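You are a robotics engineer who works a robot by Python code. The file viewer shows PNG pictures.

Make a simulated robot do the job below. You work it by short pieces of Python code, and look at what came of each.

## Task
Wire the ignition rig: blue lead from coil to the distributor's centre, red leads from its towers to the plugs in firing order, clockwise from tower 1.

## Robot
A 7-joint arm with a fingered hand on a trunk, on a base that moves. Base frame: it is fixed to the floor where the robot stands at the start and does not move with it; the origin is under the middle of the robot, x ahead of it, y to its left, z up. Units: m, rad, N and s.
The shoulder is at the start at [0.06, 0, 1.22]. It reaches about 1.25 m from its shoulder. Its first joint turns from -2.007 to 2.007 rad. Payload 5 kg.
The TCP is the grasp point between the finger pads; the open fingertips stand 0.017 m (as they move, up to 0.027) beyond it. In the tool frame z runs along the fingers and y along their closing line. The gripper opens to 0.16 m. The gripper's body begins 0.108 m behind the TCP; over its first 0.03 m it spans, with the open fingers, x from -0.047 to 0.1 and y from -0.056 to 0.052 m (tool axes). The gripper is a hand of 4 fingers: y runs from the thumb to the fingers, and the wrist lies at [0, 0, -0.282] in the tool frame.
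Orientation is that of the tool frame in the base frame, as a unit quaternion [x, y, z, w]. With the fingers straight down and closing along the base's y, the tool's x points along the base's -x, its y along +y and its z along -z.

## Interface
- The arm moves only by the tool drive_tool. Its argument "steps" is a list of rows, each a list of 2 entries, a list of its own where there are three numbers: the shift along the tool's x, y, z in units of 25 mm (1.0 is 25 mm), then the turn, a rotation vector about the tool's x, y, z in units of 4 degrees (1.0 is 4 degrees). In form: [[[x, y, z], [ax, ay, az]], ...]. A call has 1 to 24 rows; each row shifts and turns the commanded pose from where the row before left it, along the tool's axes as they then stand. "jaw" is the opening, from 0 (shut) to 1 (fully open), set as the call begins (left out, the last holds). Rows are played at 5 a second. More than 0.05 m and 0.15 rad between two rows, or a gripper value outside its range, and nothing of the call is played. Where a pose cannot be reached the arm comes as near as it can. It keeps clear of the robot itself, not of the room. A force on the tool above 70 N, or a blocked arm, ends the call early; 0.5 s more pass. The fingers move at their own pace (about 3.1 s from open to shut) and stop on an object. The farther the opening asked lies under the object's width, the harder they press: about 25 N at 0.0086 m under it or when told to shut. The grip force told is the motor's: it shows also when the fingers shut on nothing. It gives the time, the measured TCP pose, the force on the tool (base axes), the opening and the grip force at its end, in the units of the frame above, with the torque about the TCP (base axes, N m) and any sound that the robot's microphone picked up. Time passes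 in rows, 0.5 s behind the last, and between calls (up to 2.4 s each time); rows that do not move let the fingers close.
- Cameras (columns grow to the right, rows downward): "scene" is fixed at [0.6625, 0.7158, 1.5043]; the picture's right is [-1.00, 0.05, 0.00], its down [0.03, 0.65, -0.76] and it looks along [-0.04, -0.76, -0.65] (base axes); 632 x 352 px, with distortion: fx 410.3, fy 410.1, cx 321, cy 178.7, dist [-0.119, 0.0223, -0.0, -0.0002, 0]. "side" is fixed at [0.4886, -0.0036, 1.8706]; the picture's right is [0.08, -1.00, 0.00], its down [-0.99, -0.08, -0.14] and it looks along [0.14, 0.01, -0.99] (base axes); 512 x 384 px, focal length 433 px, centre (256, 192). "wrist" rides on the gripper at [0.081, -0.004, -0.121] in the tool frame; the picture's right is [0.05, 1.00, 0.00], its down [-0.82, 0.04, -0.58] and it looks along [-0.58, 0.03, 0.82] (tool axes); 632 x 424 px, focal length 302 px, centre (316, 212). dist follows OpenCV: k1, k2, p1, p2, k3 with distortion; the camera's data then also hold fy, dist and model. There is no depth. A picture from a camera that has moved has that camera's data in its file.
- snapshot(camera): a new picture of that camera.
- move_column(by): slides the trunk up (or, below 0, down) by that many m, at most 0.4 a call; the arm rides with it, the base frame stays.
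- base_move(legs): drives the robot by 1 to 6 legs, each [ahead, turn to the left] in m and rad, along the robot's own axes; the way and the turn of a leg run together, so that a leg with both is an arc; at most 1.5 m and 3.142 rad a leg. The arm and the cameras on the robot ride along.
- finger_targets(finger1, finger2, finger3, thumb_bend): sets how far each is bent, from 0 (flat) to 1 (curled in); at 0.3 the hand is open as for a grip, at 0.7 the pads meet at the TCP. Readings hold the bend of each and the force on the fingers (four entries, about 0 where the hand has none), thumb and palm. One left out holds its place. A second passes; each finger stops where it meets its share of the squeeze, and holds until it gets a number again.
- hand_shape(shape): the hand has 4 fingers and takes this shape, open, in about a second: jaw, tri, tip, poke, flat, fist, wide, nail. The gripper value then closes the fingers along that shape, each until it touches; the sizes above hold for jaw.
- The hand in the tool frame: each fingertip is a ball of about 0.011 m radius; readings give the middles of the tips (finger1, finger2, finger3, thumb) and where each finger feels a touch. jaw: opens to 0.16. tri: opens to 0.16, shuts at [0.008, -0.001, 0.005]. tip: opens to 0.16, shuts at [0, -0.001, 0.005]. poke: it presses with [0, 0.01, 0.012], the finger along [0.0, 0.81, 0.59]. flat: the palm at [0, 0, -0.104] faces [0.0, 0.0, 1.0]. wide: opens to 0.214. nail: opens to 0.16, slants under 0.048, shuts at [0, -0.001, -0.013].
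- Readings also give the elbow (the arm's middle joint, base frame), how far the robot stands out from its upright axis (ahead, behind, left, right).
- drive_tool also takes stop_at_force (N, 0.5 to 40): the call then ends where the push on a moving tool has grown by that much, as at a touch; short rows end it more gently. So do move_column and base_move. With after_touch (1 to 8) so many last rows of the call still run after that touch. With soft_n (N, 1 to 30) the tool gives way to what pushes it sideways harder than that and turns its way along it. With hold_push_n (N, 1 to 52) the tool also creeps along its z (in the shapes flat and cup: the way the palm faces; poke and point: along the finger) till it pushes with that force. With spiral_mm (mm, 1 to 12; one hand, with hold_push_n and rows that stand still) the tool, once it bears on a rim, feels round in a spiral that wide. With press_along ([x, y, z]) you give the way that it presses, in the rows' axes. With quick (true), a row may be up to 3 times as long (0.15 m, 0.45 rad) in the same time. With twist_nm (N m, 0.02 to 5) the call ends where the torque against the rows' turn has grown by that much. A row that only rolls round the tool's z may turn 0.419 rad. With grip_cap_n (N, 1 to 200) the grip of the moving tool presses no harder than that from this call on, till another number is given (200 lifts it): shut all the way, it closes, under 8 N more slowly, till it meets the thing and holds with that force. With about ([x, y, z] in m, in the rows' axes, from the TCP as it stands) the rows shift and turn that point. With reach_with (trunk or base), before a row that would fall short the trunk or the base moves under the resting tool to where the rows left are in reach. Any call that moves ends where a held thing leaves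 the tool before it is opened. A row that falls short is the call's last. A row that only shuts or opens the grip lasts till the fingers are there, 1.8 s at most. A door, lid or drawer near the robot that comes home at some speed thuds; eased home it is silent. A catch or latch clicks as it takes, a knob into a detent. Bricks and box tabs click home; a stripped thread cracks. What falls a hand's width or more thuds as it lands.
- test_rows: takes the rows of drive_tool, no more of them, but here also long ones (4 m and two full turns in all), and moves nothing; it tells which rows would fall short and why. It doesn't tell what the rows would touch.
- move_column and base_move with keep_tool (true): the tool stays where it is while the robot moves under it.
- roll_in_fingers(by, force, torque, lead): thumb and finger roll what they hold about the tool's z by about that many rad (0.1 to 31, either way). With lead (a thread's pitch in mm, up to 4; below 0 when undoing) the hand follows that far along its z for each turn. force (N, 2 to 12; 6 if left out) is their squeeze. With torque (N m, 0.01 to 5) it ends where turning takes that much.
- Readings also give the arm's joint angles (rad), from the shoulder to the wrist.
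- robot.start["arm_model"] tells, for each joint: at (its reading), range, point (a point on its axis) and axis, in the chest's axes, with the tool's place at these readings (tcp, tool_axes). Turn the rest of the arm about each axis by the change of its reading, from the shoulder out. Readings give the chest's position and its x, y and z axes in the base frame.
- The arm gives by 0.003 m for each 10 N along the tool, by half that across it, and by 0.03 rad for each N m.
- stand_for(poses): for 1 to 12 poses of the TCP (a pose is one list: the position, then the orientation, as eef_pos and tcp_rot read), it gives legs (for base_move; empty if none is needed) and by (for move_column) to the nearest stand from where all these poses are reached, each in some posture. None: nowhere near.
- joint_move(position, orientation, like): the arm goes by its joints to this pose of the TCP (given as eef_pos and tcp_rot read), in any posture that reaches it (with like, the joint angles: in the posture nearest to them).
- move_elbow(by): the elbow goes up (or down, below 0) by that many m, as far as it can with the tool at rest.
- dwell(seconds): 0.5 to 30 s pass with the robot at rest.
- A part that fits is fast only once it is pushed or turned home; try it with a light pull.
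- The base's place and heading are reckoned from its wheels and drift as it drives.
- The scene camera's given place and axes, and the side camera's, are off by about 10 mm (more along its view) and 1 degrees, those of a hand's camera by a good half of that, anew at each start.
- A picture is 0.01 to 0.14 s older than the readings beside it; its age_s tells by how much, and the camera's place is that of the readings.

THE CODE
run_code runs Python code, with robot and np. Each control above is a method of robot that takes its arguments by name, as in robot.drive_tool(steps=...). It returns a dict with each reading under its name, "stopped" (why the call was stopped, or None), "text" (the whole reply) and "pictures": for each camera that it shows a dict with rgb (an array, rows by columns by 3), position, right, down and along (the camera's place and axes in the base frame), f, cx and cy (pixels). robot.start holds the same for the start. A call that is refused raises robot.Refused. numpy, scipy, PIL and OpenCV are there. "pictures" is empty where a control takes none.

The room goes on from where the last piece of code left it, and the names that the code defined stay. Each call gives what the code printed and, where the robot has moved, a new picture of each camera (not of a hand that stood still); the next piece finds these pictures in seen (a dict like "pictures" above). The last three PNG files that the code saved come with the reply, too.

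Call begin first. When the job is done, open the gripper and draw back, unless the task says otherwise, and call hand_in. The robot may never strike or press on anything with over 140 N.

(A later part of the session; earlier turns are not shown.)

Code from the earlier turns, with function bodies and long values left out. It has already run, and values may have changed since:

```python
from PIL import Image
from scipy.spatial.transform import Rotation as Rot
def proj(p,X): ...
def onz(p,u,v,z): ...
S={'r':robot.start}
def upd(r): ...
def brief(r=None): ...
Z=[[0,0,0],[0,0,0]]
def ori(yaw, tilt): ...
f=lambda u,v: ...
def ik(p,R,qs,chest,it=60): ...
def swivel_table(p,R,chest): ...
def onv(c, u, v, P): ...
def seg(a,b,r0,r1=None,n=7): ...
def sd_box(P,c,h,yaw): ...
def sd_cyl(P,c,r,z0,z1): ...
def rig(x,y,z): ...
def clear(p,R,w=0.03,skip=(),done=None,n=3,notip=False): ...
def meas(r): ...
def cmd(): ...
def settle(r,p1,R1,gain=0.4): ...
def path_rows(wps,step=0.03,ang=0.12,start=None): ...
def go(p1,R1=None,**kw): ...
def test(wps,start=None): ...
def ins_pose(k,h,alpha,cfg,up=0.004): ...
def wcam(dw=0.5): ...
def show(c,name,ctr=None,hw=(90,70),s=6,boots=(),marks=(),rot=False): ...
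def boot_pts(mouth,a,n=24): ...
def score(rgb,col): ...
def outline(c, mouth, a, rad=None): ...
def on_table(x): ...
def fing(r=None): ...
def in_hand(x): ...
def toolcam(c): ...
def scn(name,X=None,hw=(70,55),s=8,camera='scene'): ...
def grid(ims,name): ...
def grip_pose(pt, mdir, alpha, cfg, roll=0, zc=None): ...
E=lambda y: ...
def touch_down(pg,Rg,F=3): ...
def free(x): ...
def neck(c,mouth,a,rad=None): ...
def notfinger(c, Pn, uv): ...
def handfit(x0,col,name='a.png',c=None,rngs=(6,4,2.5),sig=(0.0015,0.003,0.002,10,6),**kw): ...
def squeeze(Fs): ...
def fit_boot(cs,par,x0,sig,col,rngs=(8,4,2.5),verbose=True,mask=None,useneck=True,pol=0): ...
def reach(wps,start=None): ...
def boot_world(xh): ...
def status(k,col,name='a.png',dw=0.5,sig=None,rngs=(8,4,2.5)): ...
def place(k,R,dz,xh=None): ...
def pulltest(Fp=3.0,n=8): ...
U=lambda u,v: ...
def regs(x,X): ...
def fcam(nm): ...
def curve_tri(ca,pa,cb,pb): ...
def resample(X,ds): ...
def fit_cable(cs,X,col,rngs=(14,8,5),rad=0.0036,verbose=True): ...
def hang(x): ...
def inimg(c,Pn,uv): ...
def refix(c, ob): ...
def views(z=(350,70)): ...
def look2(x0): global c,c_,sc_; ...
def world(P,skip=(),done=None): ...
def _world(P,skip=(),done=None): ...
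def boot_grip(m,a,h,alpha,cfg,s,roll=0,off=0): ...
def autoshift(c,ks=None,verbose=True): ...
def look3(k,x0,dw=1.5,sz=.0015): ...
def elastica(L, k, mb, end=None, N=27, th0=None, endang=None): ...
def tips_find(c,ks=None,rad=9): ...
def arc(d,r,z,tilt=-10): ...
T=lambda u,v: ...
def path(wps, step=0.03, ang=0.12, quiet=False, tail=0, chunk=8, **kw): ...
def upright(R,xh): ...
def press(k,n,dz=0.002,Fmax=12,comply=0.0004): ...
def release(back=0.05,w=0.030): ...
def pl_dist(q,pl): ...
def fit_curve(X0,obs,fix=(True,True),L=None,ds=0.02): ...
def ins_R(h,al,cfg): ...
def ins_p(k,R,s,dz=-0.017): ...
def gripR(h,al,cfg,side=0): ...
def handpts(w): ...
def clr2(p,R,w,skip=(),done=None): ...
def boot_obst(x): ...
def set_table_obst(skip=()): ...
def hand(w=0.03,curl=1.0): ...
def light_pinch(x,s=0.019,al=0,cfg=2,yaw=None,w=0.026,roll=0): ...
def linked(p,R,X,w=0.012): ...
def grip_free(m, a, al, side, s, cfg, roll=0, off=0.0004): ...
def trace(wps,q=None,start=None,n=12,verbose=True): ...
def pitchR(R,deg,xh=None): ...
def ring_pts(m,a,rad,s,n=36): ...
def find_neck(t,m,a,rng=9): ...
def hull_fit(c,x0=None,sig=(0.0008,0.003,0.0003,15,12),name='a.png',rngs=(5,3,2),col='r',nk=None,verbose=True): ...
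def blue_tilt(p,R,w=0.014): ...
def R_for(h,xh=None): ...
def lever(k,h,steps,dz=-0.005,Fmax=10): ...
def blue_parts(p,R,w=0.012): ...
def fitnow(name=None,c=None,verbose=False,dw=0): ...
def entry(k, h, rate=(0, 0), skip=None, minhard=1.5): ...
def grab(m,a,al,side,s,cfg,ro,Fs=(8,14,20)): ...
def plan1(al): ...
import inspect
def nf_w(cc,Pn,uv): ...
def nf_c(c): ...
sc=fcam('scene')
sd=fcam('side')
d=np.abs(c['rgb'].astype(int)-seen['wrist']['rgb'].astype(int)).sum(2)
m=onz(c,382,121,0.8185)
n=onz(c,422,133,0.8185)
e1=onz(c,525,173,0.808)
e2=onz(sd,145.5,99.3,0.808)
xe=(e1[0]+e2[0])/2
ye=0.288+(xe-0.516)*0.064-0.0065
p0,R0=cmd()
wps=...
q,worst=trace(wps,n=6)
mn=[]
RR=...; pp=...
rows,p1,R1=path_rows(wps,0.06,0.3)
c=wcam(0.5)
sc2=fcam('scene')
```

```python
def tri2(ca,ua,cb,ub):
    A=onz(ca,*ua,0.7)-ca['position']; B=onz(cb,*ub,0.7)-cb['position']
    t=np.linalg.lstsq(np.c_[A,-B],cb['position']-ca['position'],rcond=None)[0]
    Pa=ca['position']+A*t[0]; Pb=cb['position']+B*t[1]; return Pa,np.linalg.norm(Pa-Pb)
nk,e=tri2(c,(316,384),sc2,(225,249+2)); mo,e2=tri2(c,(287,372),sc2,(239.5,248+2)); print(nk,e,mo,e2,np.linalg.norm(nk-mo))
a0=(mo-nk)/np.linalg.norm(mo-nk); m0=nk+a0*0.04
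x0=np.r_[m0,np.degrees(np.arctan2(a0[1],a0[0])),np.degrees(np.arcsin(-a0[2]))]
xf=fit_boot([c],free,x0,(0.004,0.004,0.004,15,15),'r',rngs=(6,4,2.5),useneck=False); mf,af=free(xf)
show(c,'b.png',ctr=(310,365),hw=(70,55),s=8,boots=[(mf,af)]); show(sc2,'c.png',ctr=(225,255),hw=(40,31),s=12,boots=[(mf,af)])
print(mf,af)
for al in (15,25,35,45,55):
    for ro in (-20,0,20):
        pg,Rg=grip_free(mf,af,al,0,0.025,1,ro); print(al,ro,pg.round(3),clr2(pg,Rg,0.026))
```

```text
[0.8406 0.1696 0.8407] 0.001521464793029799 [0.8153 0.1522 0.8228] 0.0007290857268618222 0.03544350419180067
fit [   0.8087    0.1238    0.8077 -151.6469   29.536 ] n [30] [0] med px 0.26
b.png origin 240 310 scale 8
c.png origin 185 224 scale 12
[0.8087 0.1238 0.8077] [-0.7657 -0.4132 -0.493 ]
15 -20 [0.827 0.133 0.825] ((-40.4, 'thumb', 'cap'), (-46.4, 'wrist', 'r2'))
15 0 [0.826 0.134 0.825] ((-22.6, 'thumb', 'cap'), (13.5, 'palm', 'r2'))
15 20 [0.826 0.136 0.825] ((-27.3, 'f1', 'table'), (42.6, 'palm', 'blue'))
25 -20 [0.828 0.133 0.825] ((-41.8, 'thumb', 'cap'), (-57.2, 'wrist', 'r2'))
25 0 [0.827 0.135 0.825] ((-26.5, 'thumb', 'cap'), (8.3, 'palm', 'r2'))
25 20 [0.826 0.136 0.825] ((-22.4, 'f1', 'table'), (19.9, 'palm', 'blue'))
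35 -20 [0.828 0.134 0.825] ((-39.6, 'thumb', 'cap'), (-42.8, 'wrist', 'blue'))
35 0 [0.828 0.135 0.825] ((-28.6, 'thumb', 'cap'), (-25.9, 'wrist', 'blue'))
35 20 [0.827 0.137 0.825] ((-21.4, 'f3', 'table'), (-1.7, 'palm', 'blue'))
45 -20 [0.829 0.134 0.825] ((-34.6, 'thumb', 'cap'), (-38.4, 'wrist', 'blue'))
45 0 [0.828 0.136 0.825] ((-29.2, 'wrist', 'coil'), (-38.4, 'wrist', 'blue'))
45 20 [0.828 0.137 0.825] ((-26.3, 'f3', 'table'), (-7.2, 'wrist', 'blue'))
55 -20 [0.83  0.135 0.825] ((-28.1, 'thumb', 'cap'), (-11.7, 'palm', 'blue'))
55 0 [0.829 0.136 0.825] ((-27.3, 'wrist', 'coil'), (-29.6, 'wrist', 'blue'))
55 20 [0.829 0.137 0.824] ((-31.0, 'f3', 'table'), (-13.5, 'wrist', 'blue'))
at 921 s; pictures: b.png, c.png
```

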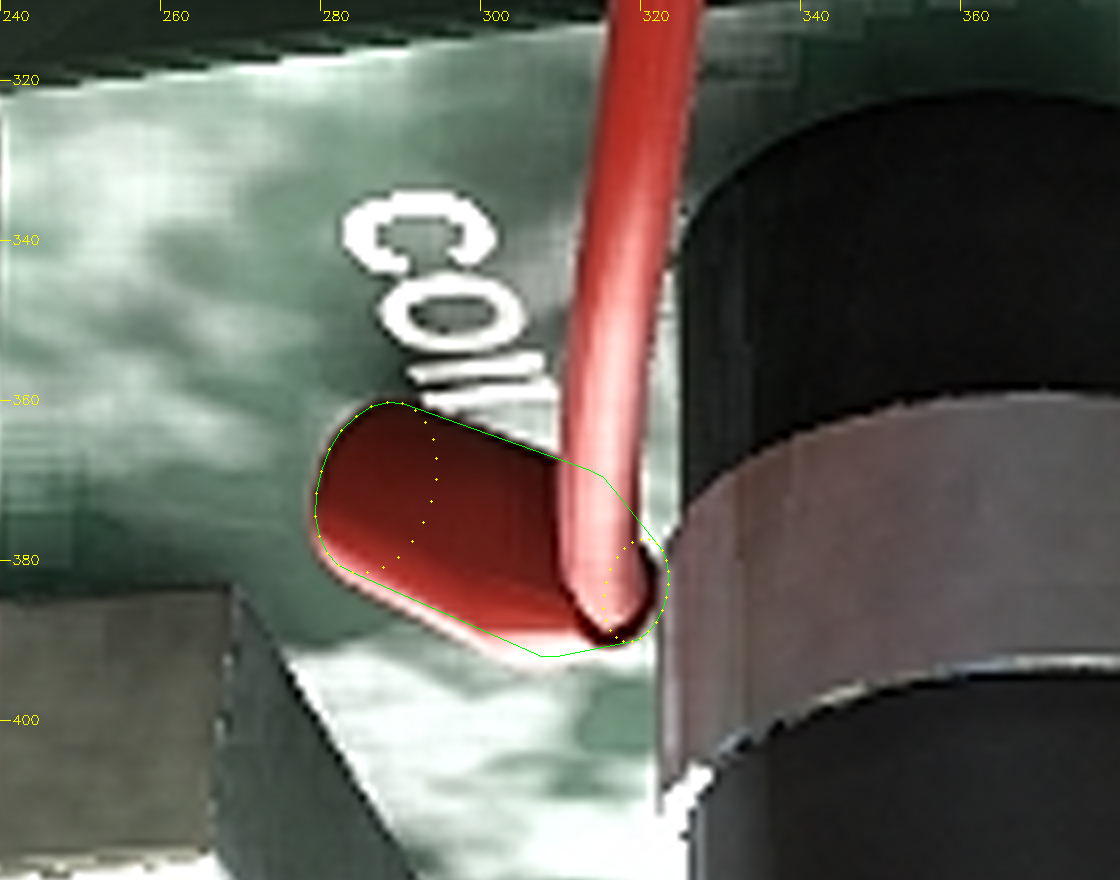

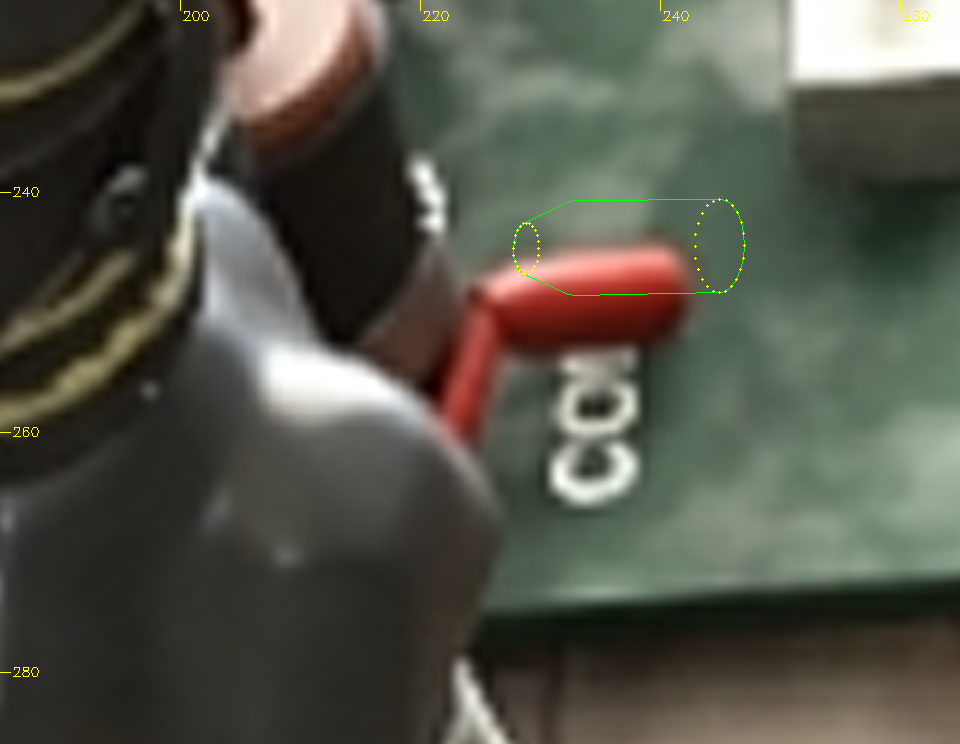

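```python
p,R=cmd()
r=go(p+[0,0,-0.006],R,step=0.001,stop_at_force=2,tail=2,quiet=True); fing(); print(r['eef_pos'])
p,R=cmd()
r=go(p+[-0.04,-0.008,0],R,step=0.006,hold_push_n=2.5,tail=2,quiet=True); fing(); print(r['eef_pos'])
S['cmd']=meas(r)
```

```text
>> ["stopped in row 3: the force on the tool changed by as much as was asked; the commanded pose now lies on the row's line, as far along as the tool got"]
  tips [0.0004, 0.0088, 0.008] [0.0005, -0.01, 0.005] ff [0.0, 0.6, 0.0, 0.0, 0.0, 0.1] touch [None, [-0.0024, 0.0062, 0.0184], None, None] mF None open 0.0 grip 12.3
[0.8639, 0.3034, 0.82]
  tips [0.0, 0.008, 0.0079] [0.0005, -0.01, 0.005] ff [0.0, 1.7, 0.0, 0.0, 0.0, 0.0] touch [None, [-0.0031, 0.0061, 0.0188], None, None] mF [0.88, 0.69, 2.14] open 0.0 grip 12.0
[0.8242, 0.2949, 0.8202]
at 924 s; pictures: scene, wrist, side
```

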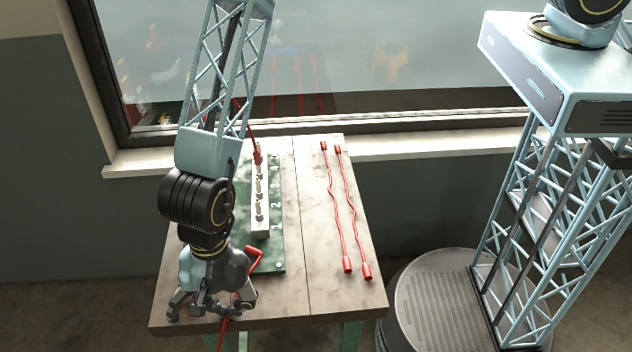

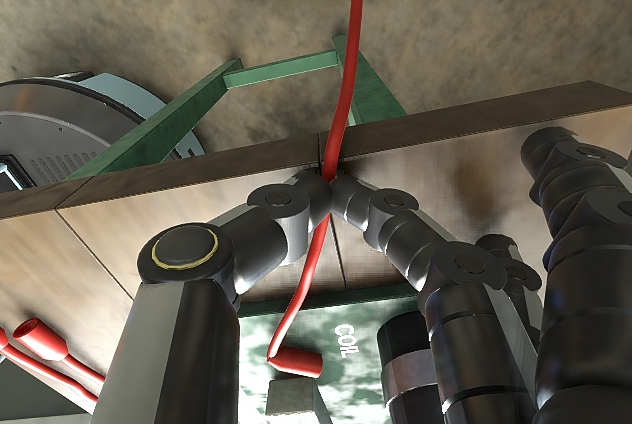

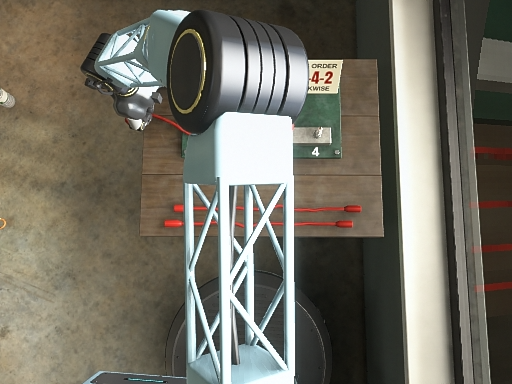

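```python
p,R=cmd(); R=ori(-100,0)
r=go(p+[-0.06,-0.012,0],R,step=0.006,hold_push_n=2.0,tail=2,quiet=True); fing(); print(r['eef_pos'])
S['cmd']=meas(r)
c=wcam(0); sc2=fcam('scene'); show(c,'b.png',ctr=(280,340),hw=(100,80),s=5); show(sc2,'c.png',ctr=(275,280),hw=(80,62),s=6)
```

```text
tips [0.0, 0.008, 0.0079] [0.0005, -0.01, 0.005] ff [0.0, 2.5, 0.0, 0.1, 0.0, 0.0] touch [None, [-0.0009, 0.0042, 0.0165], None, None] mF [0.07, 0.52, 1.99] open 0.0 grip 12.4
[0.7637, 0.283, 0.8191]
b.png origin 180 260 scale 5
c.png origin 195 218 scale 6
at 929 s; pictures: scene, wrist, side, b.png, c.png
```

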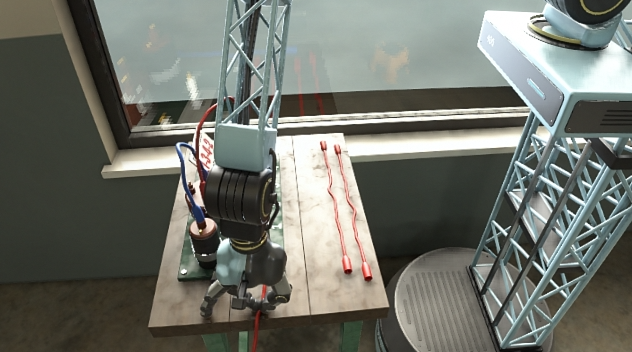

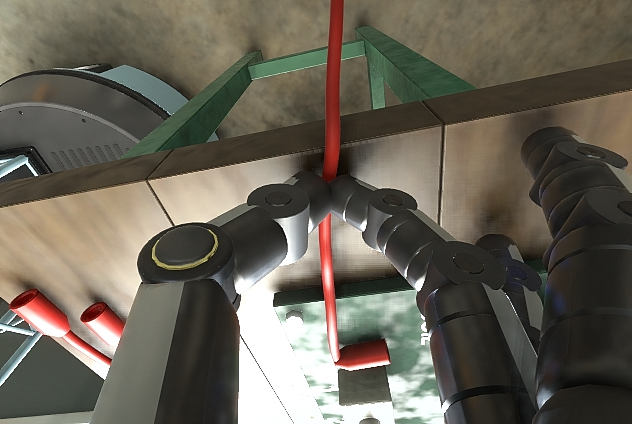

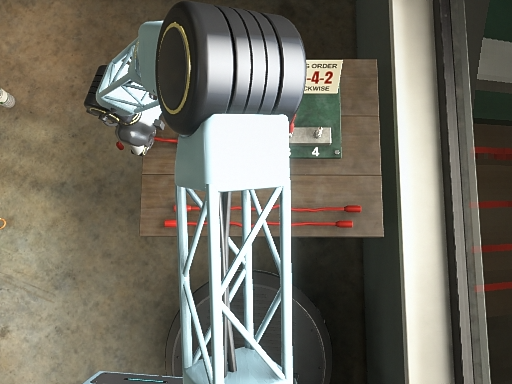

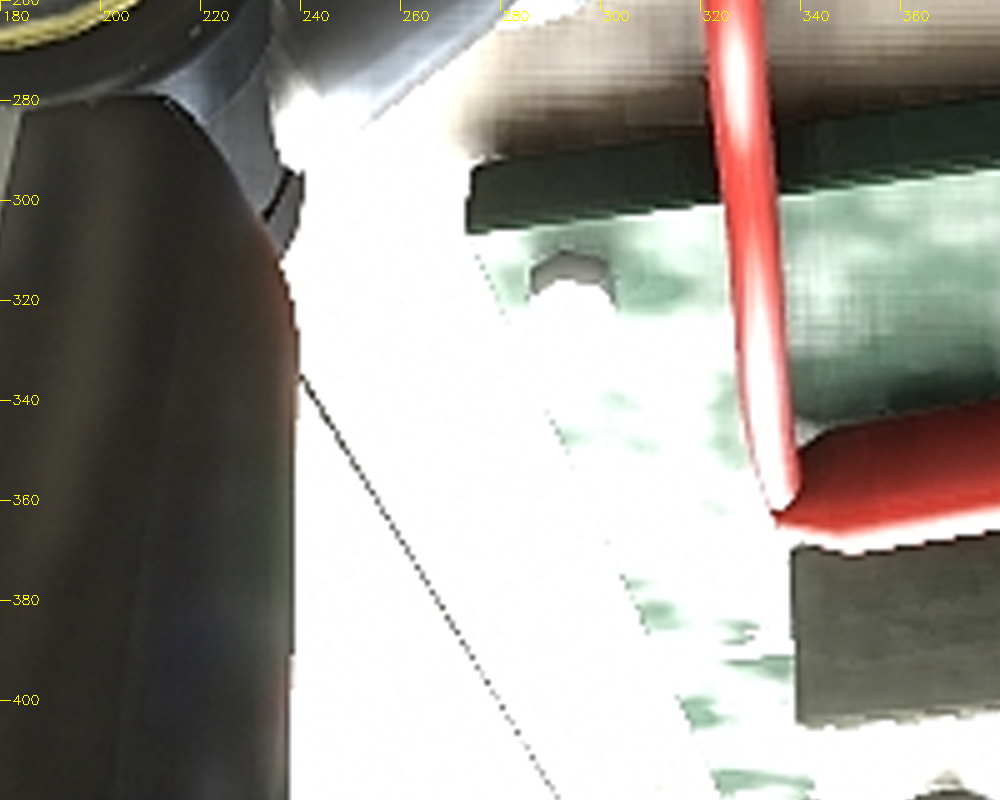

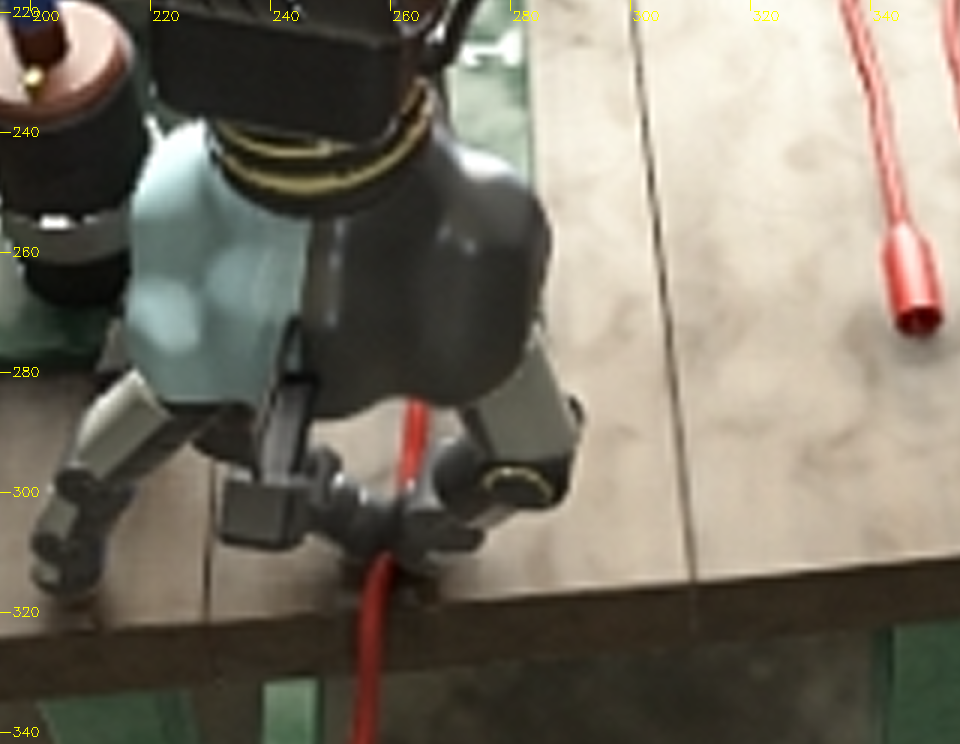

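```python
p,R=cmd(); R=ori(-100,0)
wps=[(p+[-0.09,-0.004,0],R)]; trace(wps)
r=path(wps,step=0.006,hold_push_n=2.0,tail=2,quiet=True); fing(); print(r['eef_pos'])
S['cmd']=meas(r)
```

```text
[0.67 0.28 0.82] q [-0.14  1.12  0.44  1.94  1.85 -0.41 -1.36] elbow [0.64 0.08 1.52] err 0.2
  tips [0.0, 0.008, 0.0079] [0.0005, -0.01, 0.005] ff [0.0, 0.0, 0.0, 0.0, 0.0, 0.1] touch None mF [0.44, 0.65, 0.98] open 0.0 grip 12.6
[0.673, 0.2799, 0.8188]
at 935 s; pictures: scene, wrist, side
```

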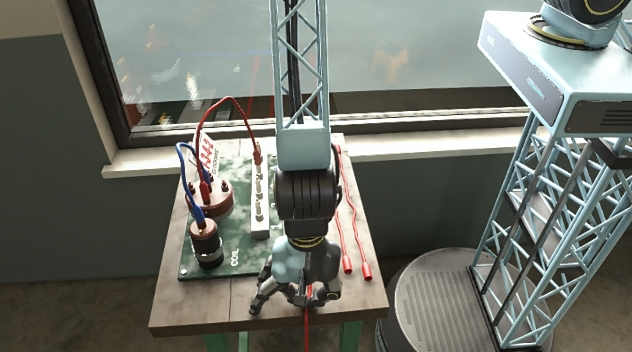

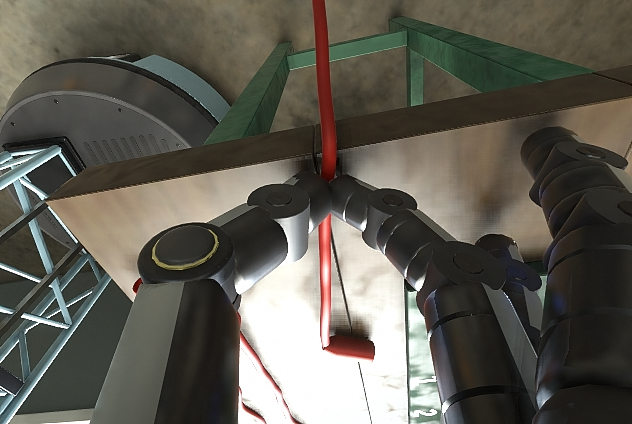

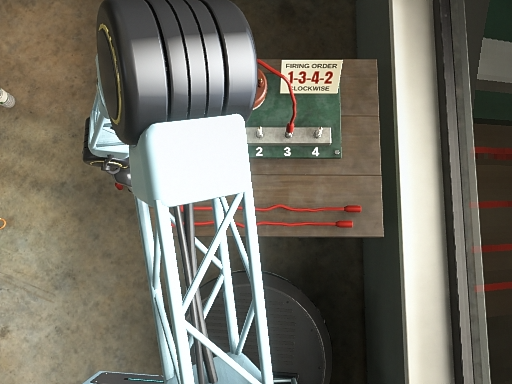

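```python
import types
c=wcam(0); nk=onz(c,327,346,0.8085); mo=onz(c,374,351,0.8085); print(nk,mo,np.linalg.norm(nk-mo))
p,R=cmd()
r=go(p+[0,0,0.012],R,step=0.003,tail=2,quiet=True)
r=go(p+[0,0,0.05],R,step=0.015,tail=2,quiet=True)
hdg=np.degrees(np.arctan2(*(mo-nk)[1::-1])); print(hdg)
wps=[(np.r_[(nk+mo)[:2]/2,0.90],ori(hdg,0))]; trace(wps)
r=path(wps)
r=upd(robot.hand_shape(shape='nail')); print(r['text'])
r=upd(robot.drive_tool(steps=[Z]*14,jaw=0.028/0.16,grip_cap_n=200)); print(r['fingertips'],r['opening'])
```

```text
[0.658  0.139  0.8085] [0.6944 0.1273 0.8085] 0.038231880126181055
-17.8715868860936
   [0.68 0.13 0.9 ] q [ 0.33  1.03  0.68  2.14  1.71 -0.58 -2.92] elbow [ 0.61 -0.12  1.56] err 0.0
pos [0.6771, 0.1331, 0.899] q [0.156, 0.988, -0.001, 0.001] F [-0.2, -1.3, -0.3] T [-0.03, -0.01, -0.03] open 0.0 ff 11.7 stop None t 943.6
  err mm [ 0.9 -0.  -1. ] deg [-0.13 -0.1  -0.07] q [0.3, 1.016, 0.651, 2.142, 1.717, -0.55, -2.922] elbow [0.6092, -0.1054, 1.5712]
clock: 944.5
eef_pos: [0.6772, 0.1329, 0.8989]
tcp_rot: [0.157, 0.988, -0.001, 0.001]
contact_force: [0.6, 0.1, 0.0]
ft_torque: [-0.02, 0.0, -0.01]
opening: 0.16
finger_force: 0.0
shape: nail
bend: [0.03, 0.33, 0.04, 0.31]
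finger forces: [0.0, 0.0, 0.1, 0.0, 0.0, 0.0]
fingertips: [[0.0288, 0.1232, -0.0131], [-0.0005, 0.0844, 0.0084], [-0.03, 0.1195, -0.0114], [-0.0001, -0.0837, 0.0087]]
joint angles: [0.3, 1.016, 0.649, 2.142, 1.717, -0.55, -2.92]
elbow: [0.6092, -0.1054, 1.5712]
trunk travel left (down, up): [-0.692, 0.298]
robot x, y, heading: [0.1198, 0.0005, -0.003]
stands out: [0.637, 0.31, 0.35, 0.35]
chest position: [0.1201, -0.0002, 1.3382]
chest axes: [[1.0, -0.0009, -0.0001], [0.0009, 1.0, -0.0001], [0.0001, 0.0001, 1.0]]
[[0.0303, 0.1209, -0.0129], [-0.0001, 0.0248, -0.0125], [-0.0305, 0.1248, -0.0149], [0.0005, -0.0277, -0.0129]] 0.0288
at 950 s; pictures: scene, wrist, side
```

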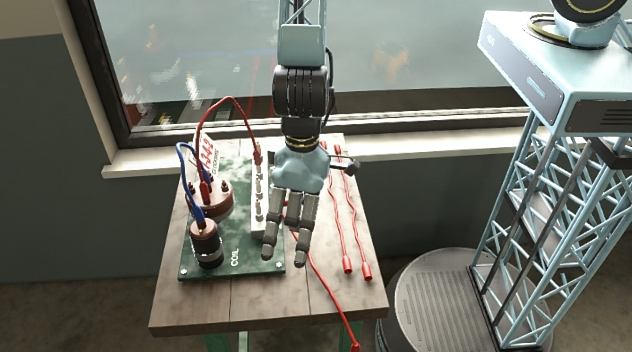

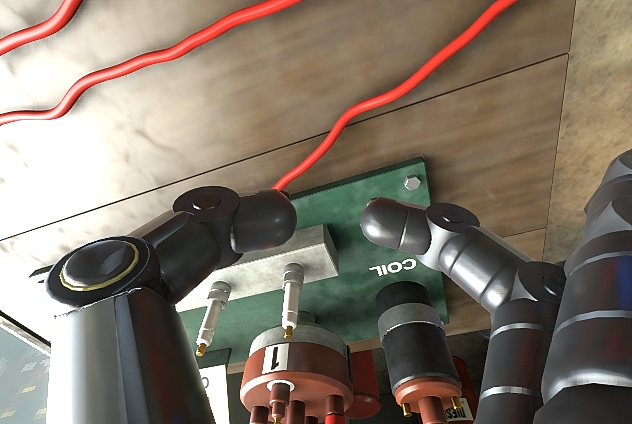

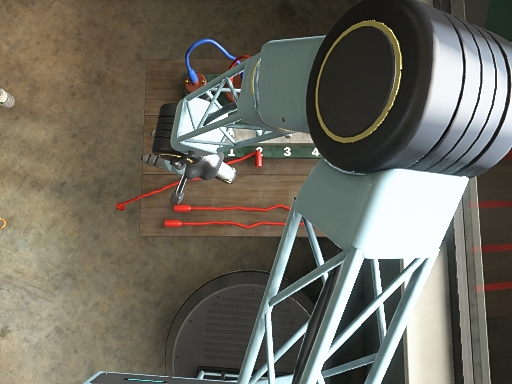

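```python
wps=[(np.array([0.665,0.03,0.91]),ori(-20,0))]; trace(wps)
r=path(wps)
c=wcam(0); sc2=fcam('scene'); sd=fcam('side')
show(sc2,'b.png',ctr=(310,270),hw=(100,85),s=5)
```

```text
   [0.66 0.03 0.91] q [ 0.61  1.05  0.76  2.21  1.61 -0.64 -3.  ] elbow [ 0.56 -0.23  1.56] err 0.2
pos [0.6658, 0.0289, 0.91] q [0.173, 0.985, 0.001, 0.0] F [0.4, -0.2, 0.1] T [-0.01, -0.01, -0.03] open 0.0288 ff 0.1 stop None t 951.9
  err mm [ 0.8 -1.1  0. ] deg [ 0.11 -0.02  0.08] q [0.618, 1.056, 0.773, 2.213, 1.606, -0.651, -3.009] elbow [0.5654, -0.2342, 1.5573]
b.png origin 210 185 scale 5
at 952 s; pictures: scene, wrist, side, b.png
```

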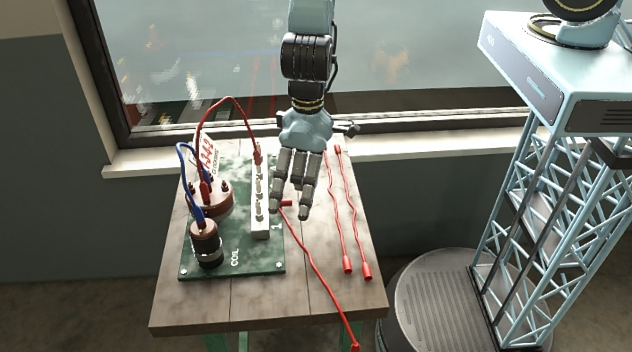

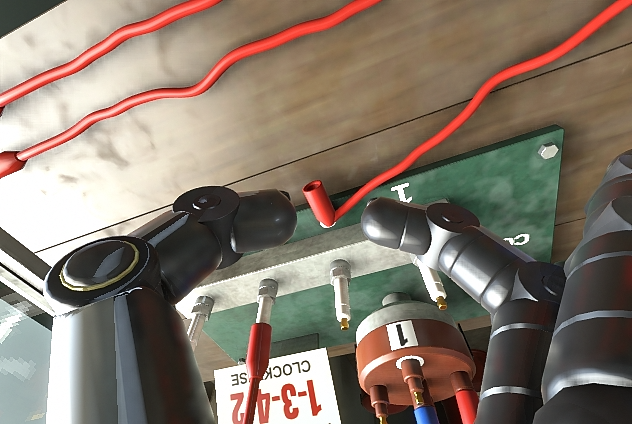

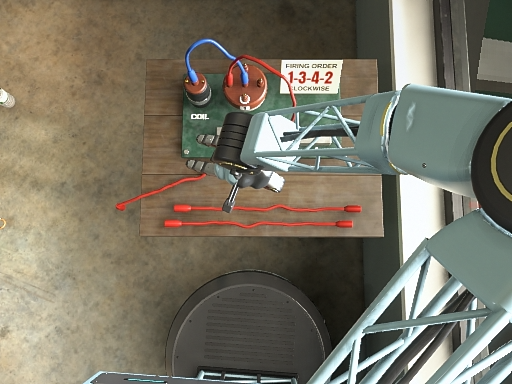

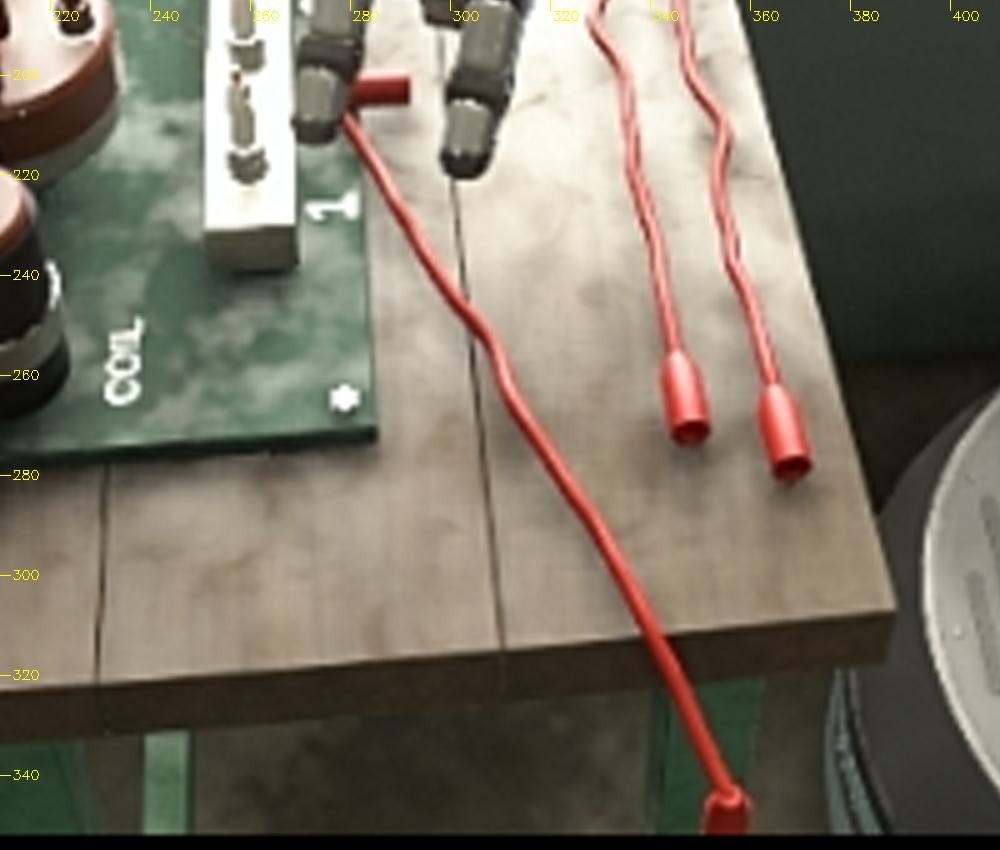

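```python
mo=onz(c,312,186,0.8185); nk=onz(c,331,221,0.8185); print(mo,nk,np.linalg.norm(mo-nk))
a0=(mo-nk)/np.linalg.norm(mo-nk)
xf=fit_boot([c],free,np.r_[mo,np.degrees(np.arctan2(a0[1],a0[0])),0],(0.004,0.004,0.0015,15,8),'r',rngs=(5,3,2)); mf,af=free(xf)
print(mf,af,'board edge x at this y',[ (rig(-0.153,y,0.81)).round(4) for y in (-0.05,-0.03)])
show(c,'a.png',ctr=(326,205),hw=(90,50),s=6,boots=[(mf,af)])
show(sc2,'b.png',ctr=proj(sc2,mf),hw=(40,30),s=12,boots=[(mf,af)])
print(S['r']['fingertips'])
```

```text
[0.705  0.0073 0.8185] [0.744  0.0123 0.8185] 0.03936959795054242
fit [   0.7048    0.007     0.82   -174.1047    2.8834] n [32] [11] med px 0.23
[0.7048 0.007  0.82  ] [-0.9935 -0.1026 -0.0503] board edge x at this y [array([ 0.7331, -0.0068,  0.81  ]), array([0.7318, 0.0132, 0.81  ])]
a.png origin 236 155 scale 6
b.png origin 252 172 scale 12
[[0.0303, 0.1209, -0.0129], [-0.0001, 0.0248, -0.0125], [-0.0305, 0.1248, -0.0149], [0.0005, -0.0277, -0.0129]]
at 952 s; pictures: a.png, b.png
```

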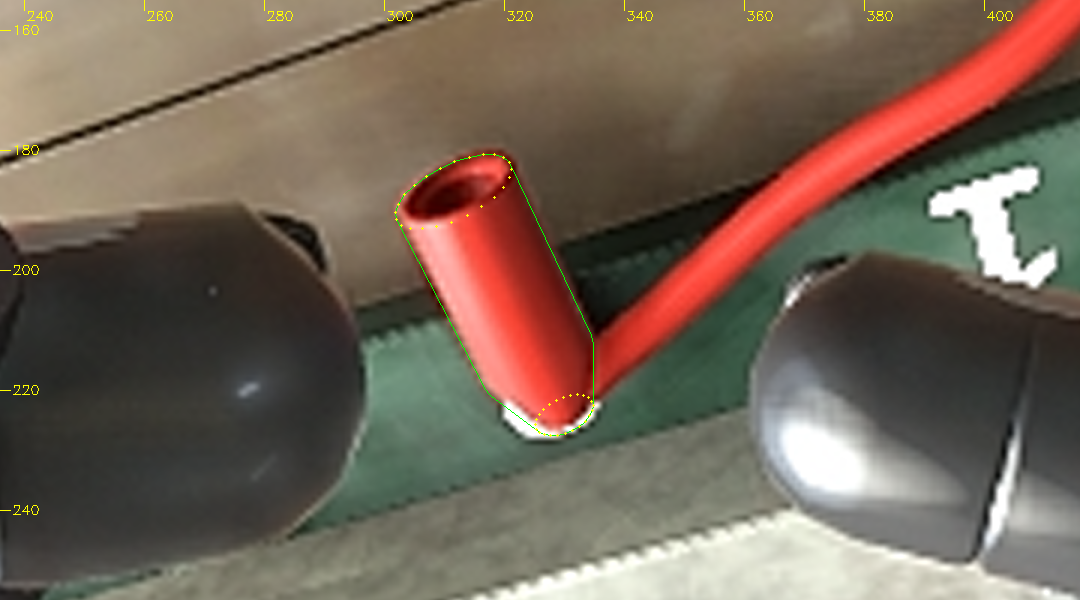

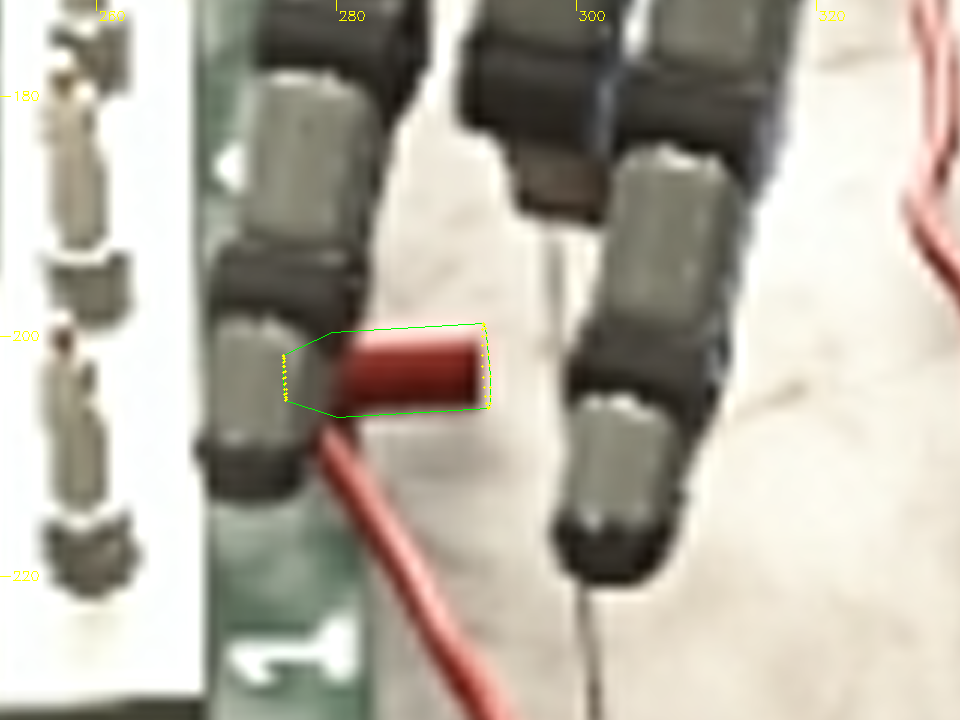

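```python
r=upd(robot.hand_shape(shape='tri')); print(r['fingertips'],r['bend'])
for w in (0.04,0.028,0.016,0.006):
    r=upd(robot.drive_tool(steps=[Z]*(12 if w==0.04 else 3),jaw=w/0.16,grip_cap_n=200)); print(w,r['fingertips'],r['opening'],r['bend'])
    if w==0.016: c=wcam(0); Image.fromarray(c['rgb']).resize((1264,848),Image.BICUBIC).save('a.png')
```

```text
[[0.0297, 0.0906, 0.0061], [-0.0004, 0.0882, 0.0071], [-0.0305, 0.1248, -0.0149], [0.0, -0.087, 0.005]] [0.29, 0.32, 0.01, 0.32]
0.04 [[0.03, 0.0301, 0.006], [0.0005, 0.0299, 0.0066], [-0.0295, 0.1226, -0.0127], [0.0002, -0.0332, 0.004]] 0.0405 [0.6, 0.6, 0.02, 0.6]
0.028 [[0.0292, 0.0246, 0.0068], [0.0002, 0.0242, 0.0067], [-0.0304, 0.1252, -0.0149], [-0.0002, -0.0268, 0.0043]] 0.0282 [0.63, 0.63, 0.01, 0.63]
0.016 [[0.0302, 0.019, 0.0077], [-0.0005, 0.0179, 0.0063], [-0.0304, 0.1252, -0.0149], [-0.0007, -0.0214, 0.0038]] 0.0153 [0.66, 0.66, 0.02, 0.66]
0.006 [[0.0301, 0.0136, 0.0054], [0.0004, 0.013, 0.0056], [-0.0304, 0.1252, -0.0149], [-0.0002, -0.0152, 0.0044]] 0.0067 [0.69, 0.69, 0.01, 0.68]
at 962 s; pictures: scene, wrist, side, a.png
```

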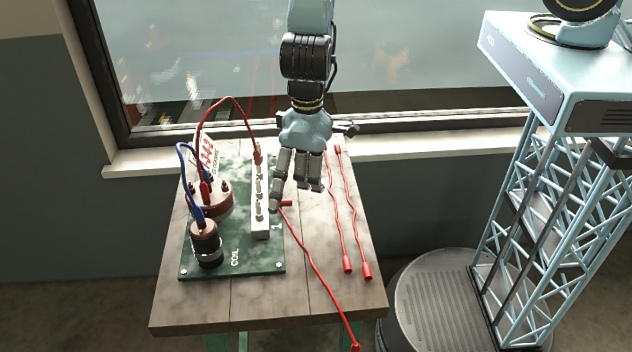

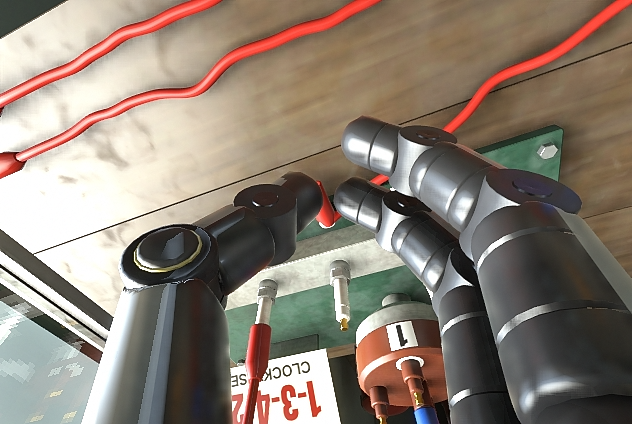

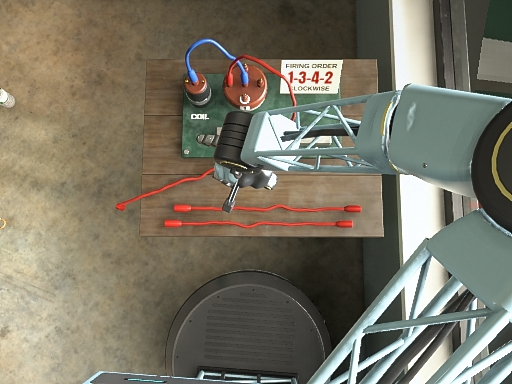

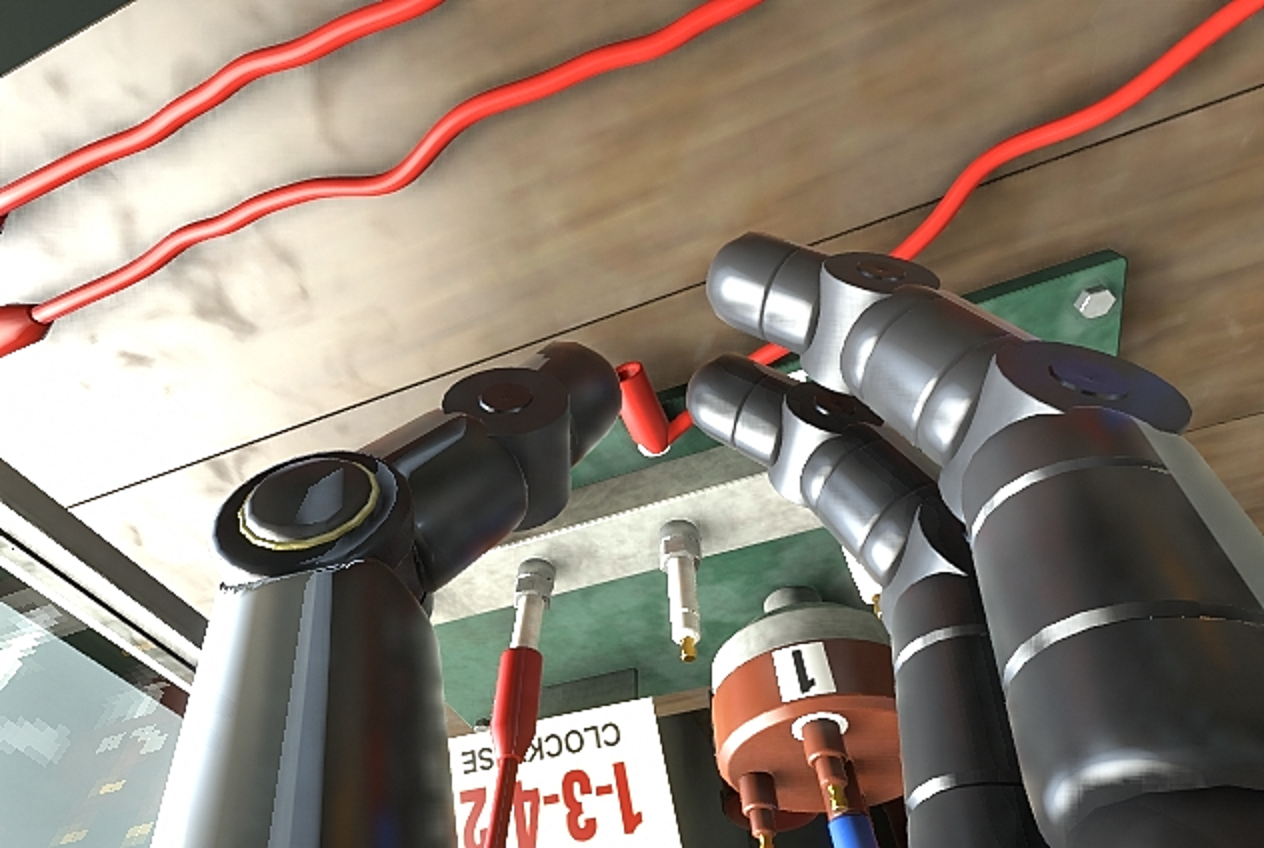

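```python
r=upd(robot.hand_shape(shape='tip'))
r=upd(robot.drive_tool(steps=[Z]*14,jaw=0.016/0.16,grip_cap_n=200)); print(r['fingertips'],r['bend'])
for b in (0.66,0.70,0.73,0.76,0.80,0.85):
    r=upd(robot.finger_targets(finger1=b)); print(b,r['fingertips'],r['bend'],r['clock'],r.get('shape'))
    if b==0.76: c=wcam(0); Image.fromarray(c['rgb']).resize((1264,848),Image.BICUBIC).save('a.png')
```

```text
[[0.03, 0.1226, -0.0132], [-0.0008, 0.018, 0.006], [-0.03, 0.1224, -0.0134], [-0.0002, -0.0215, 0.004]] [0.02, 0.66, 0.02, 0.66]
0.66 [[0.0298, 0.0822, 0.0097], [-0.0008, 0.018, 0.006], [-0.03, 0.1224, -0.0134], [-0.0002, -0.0215, 0.004]] [0.33, 0.66, 0.02, 0.66] 970.1 fingers
0.7 [[0.0297, 0.0373, 0.0149], [-0.0008, 0.018, 0.006], [-0.03, 0.1224, -0.0134], [-0.0002, -0.0215, 0.004]] [0.55, 0.66, 0.02, 0.66] 971.4 fingers
0.73 [[0.0298, 0.0069, 0.0053], [-0.0008, 0.018, 0.006], [-0.03, 0.1224, -0.0134], [-0.0002, -0.0215, 0.004]] [0.72, 0.66, 0.02, 0.66] 972.7 fingers
0.76 [[0.0303, -0.0015, -0.0026], [-0.0008, 0.018, 0.006], [-0.03, 0.1224, -0.0134], [-0.0002, -0.0215, 0.004]] [0.76, 0.66, 0.02, 0.66] 973.6 fingers
0.8 [[0.0296, -0.009, -0.0101], [-0.0008, 0.018, 0.006], [-0.03, 0.1224, -0.0134], [-0.0002, -0.0215, 0.004]] [0.8, 0.66, 0.02, 0.66] 974.5 fingers
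0.85 [[0.0296, -0.0156, -0.0206], [-0.0008, 0.018, 0.006], [-0.03, 0.1224, -0.0134], [-0.0002, -0.0215, 0.004]] [0.85, 0.66, 0.02, 0.66] 975.5 fingers
at 976 s; pictures: scene, wrist, side, a.png
```

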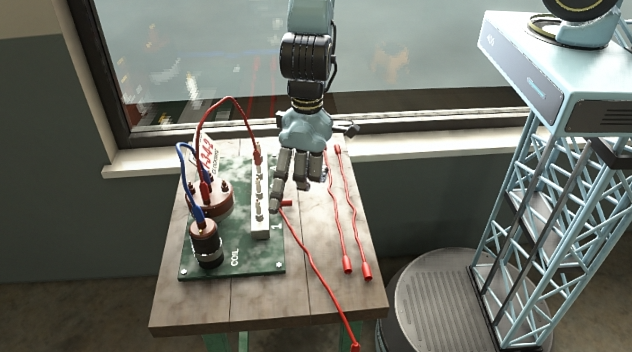

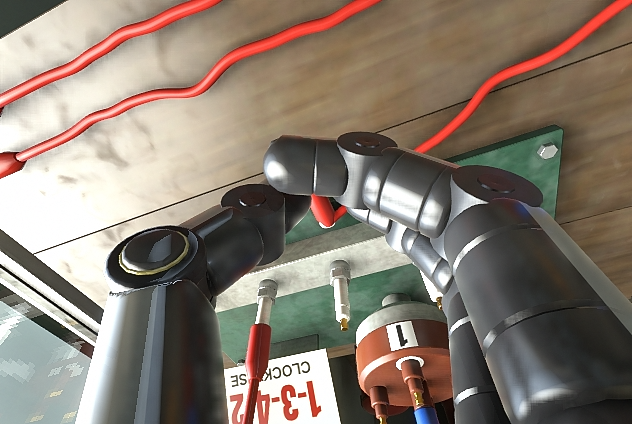

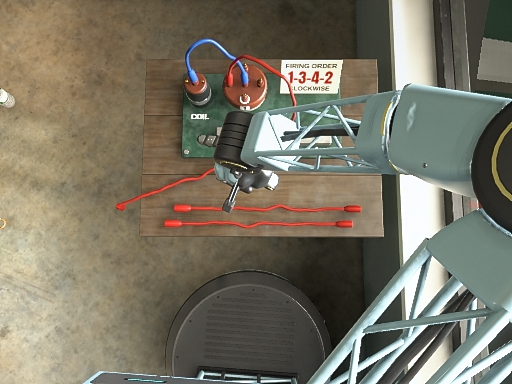

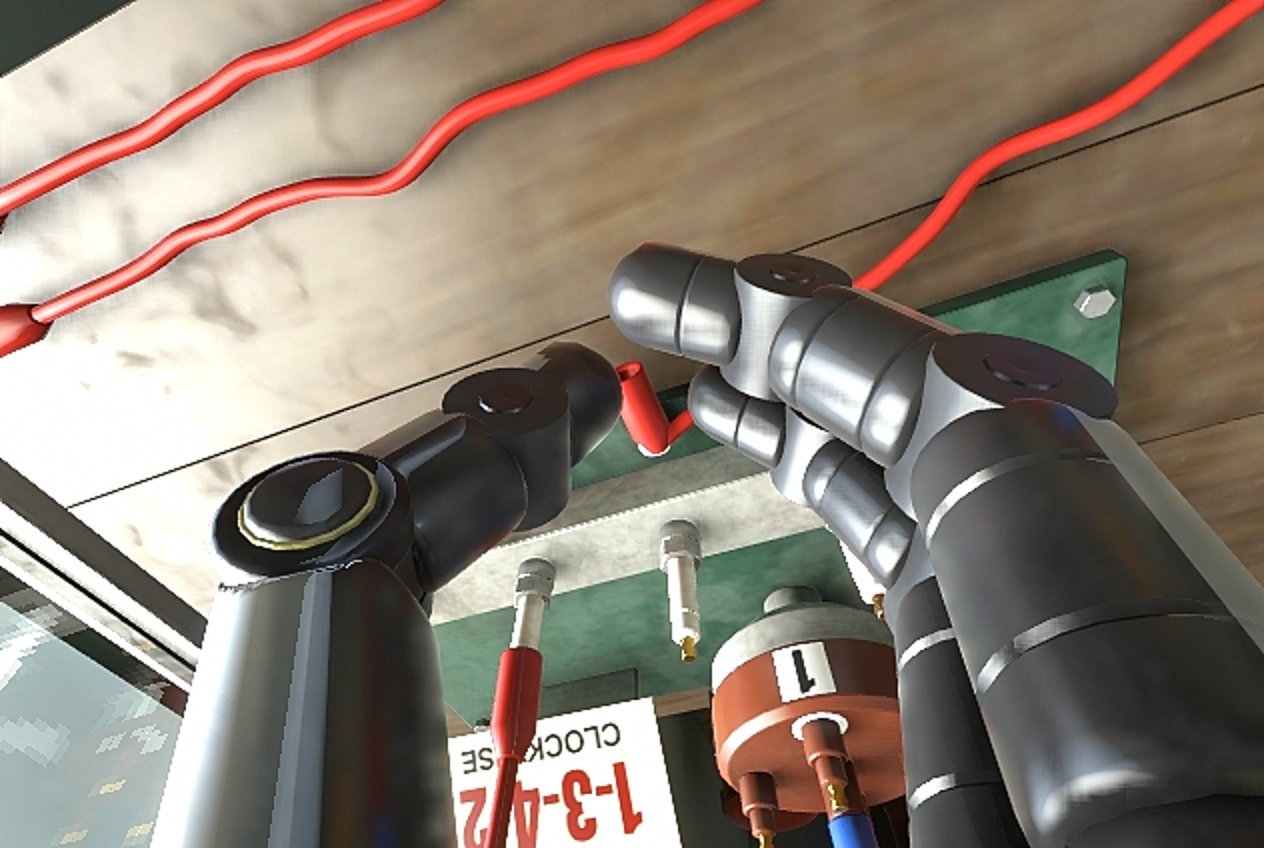

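```python
r=upd(robot.hand_shape(shape='tip'))
r=upd(robot.drive_tool(steps=[Z]*14,jaw=0.026/0.16,grip_cap_n=200)); print(r['fingertips'],r['bend'],r['shape'])
S['cfg']=1
for s in (0.018,0.021):
  for al in (0,10,15,20,25,30):
    print(s,al,[ (ro,clr2(*grip_free(mf,af,al,0,s,1,ro),0.026)[0]) for ro in (-10,0,10)])
print('T1')
for al in (5,10,15,20,30,40):
    xt=np.array([0,0,0.019,al,0]); out=[]
    for h in (-30,-15,0,15,30,45):
        R=R_for(h,xt); hd_,sf=clr2(place('T1',R,-0.018,xt),R,0.012,('T1',)); out.append((h,hd_[0],hd_[1][:4]+'/'+hd_[2],sf[0]))
    print(al,out)
```

```text
[[0.0303, 0.1255, -0.0153], [-0.0001, 0.023, 0.0058], [-0.0296, 0.1254, -0.015], [-0.0003, -0.0246, 0.0043]] [0.01, 0.64, 0.01, 0.63] tip
0.018 0 [(-10, (-0.9, 'ttip', 'board')), (0, (-0.4, 'f3', 'block')), (10, (-15.1, 'f3', 'board'))]
0.018 10 [(-10, (-4.6, 'palm', 'P3')), (0, (-3.9, 'f3', 'board')), (10, (-15.6, 'f3', 'board'))]
0.018 15 [(-10, (-2.1, 'palm', 'P3')), (0, (-6.5, 'f3', 'board')), (10, (-15.9, 'f3', 'board'))]
0.018 20 [(-10, (-6.5, 'f3', 'P1')), (0, (-10.3, 'f3', 'P1')), (10, (-16.3, 'f3', 'board'))]
0.018 25 [(-10, (-10.7, 'f3', 'P1')), (0, (-15.2, 'f3', 'P1')), (10, (-20.0, 'f3', 'P1'))]
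0.018 30 [(-10, (-14.3, 'f3', 'P1')), (0, (-17.4, 'f3', 'P1')), (10, (-20.1, 'f3', 'table'))]
0.021 0 [(-10, (-3.3, 'ttip', 'board')), (0, (-3.4, 'f3', 'block')), (10, (-15.0, 'f3', 'board'))]
0.021 10 [(-10, (-4.7, 'palm', 'P3')), (0, (-6.2, 'f3', 'block')), (10, (-15.4, 'f3', 'board'))]
0.021 15 [(-10, (-4.3, 'f3', 'P1')), (0, (-7.5, 'f3', 'block')), (10, (-15.7, 'f3', 'board'))]
0.021 20 [(-10, (-9.5, 'f3', 'P1')), (0, (-12.0, 'f3', 'P1')), (10, (-16.2, 'f3', 'board'))]
0.021 25 [(-10, (-13.6, 'f3', 'P1')), (0, (-16.4, 'f3', 'P1')), (10, (-18.9, 'f3', 'P1'))]
0.021 30 [(-10, (-17.3, 'f3', 'P1')), (0, (-18.6, 'f3', 'P1')), (10, (-20.2, 'f3', 'block'))]
T1
5 [(-30, -30.1, 'f1/coilb', -8.7), (-15, -26.6, 'f1/coilb', -1.8), (0, -2.8, 'f1/coilb', 21.1), (15, 5.7, 'f1/P1', 25.3), (30, 1.4, 'f1/P1', 9.1), (45, -10.4, 'palm/P3', -13.5)]
10 [(-30, -29.2, 'f1/coilb', -9.0), (-15, -24.6, 'f1/coilb', -4.3), (0, -0.6, 'f1/coilb', 18.9), (15, 9.4, 'f1/P1', 26.1), (30, 4.5, 'f1/P1', 10.8), (45, -9.8, 'palm/P3', -14.2)]
15 [(-30, -28.0, 'f1/coilb', -7.0), (-15, -22.6, 'f1/coilb', -6.4), (0, 1.6, 'f1/coilb', 16.8), (15, 14.1, 'f1/P1', 27.1), (30, 6.9, 'f1/P1', 12.0), (45, -5.8, 'palm/P3', -13.3)]
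20 [(-30, -27.3, 'f1/coilb', -3.9), (-15, -20.7, 'f1/coilb', -8.7), (0, 3.8, 'f1/coilb', 14.8), (15, 14.8, 'ttip/C', 27.8), (30, 8.6, 'ttip/C', 13.3), (45, -5.7, 'palm/P3', -12.2)]
30 [(-30, -25.1, 'f1/coilb', 3.0), (-15, -17.0, 'f1/coilb', -11.7), (0, 3.2, 'f3/coil', 10.6), (15, 14.7, 'ttip/C', 29.7), (30, 8.6, 'ttip/C', 12.7), (45, 3.4, 'ttip/C', -13.1)]
40 [(-30, -23.0, 'f1/coilb', 10.2), (-15, -15.6, 'f3/coil', -12.2), (0, -1.0, 'f3/coil', 6.6), (15, 15.0, 'ttip/C', 28.9), (30, 8.9, 'ttip/C', 11.4), (45, 3.8, 'ttip/C', -13.4)]
at 980 s; pictures: scene, wrist, side
```

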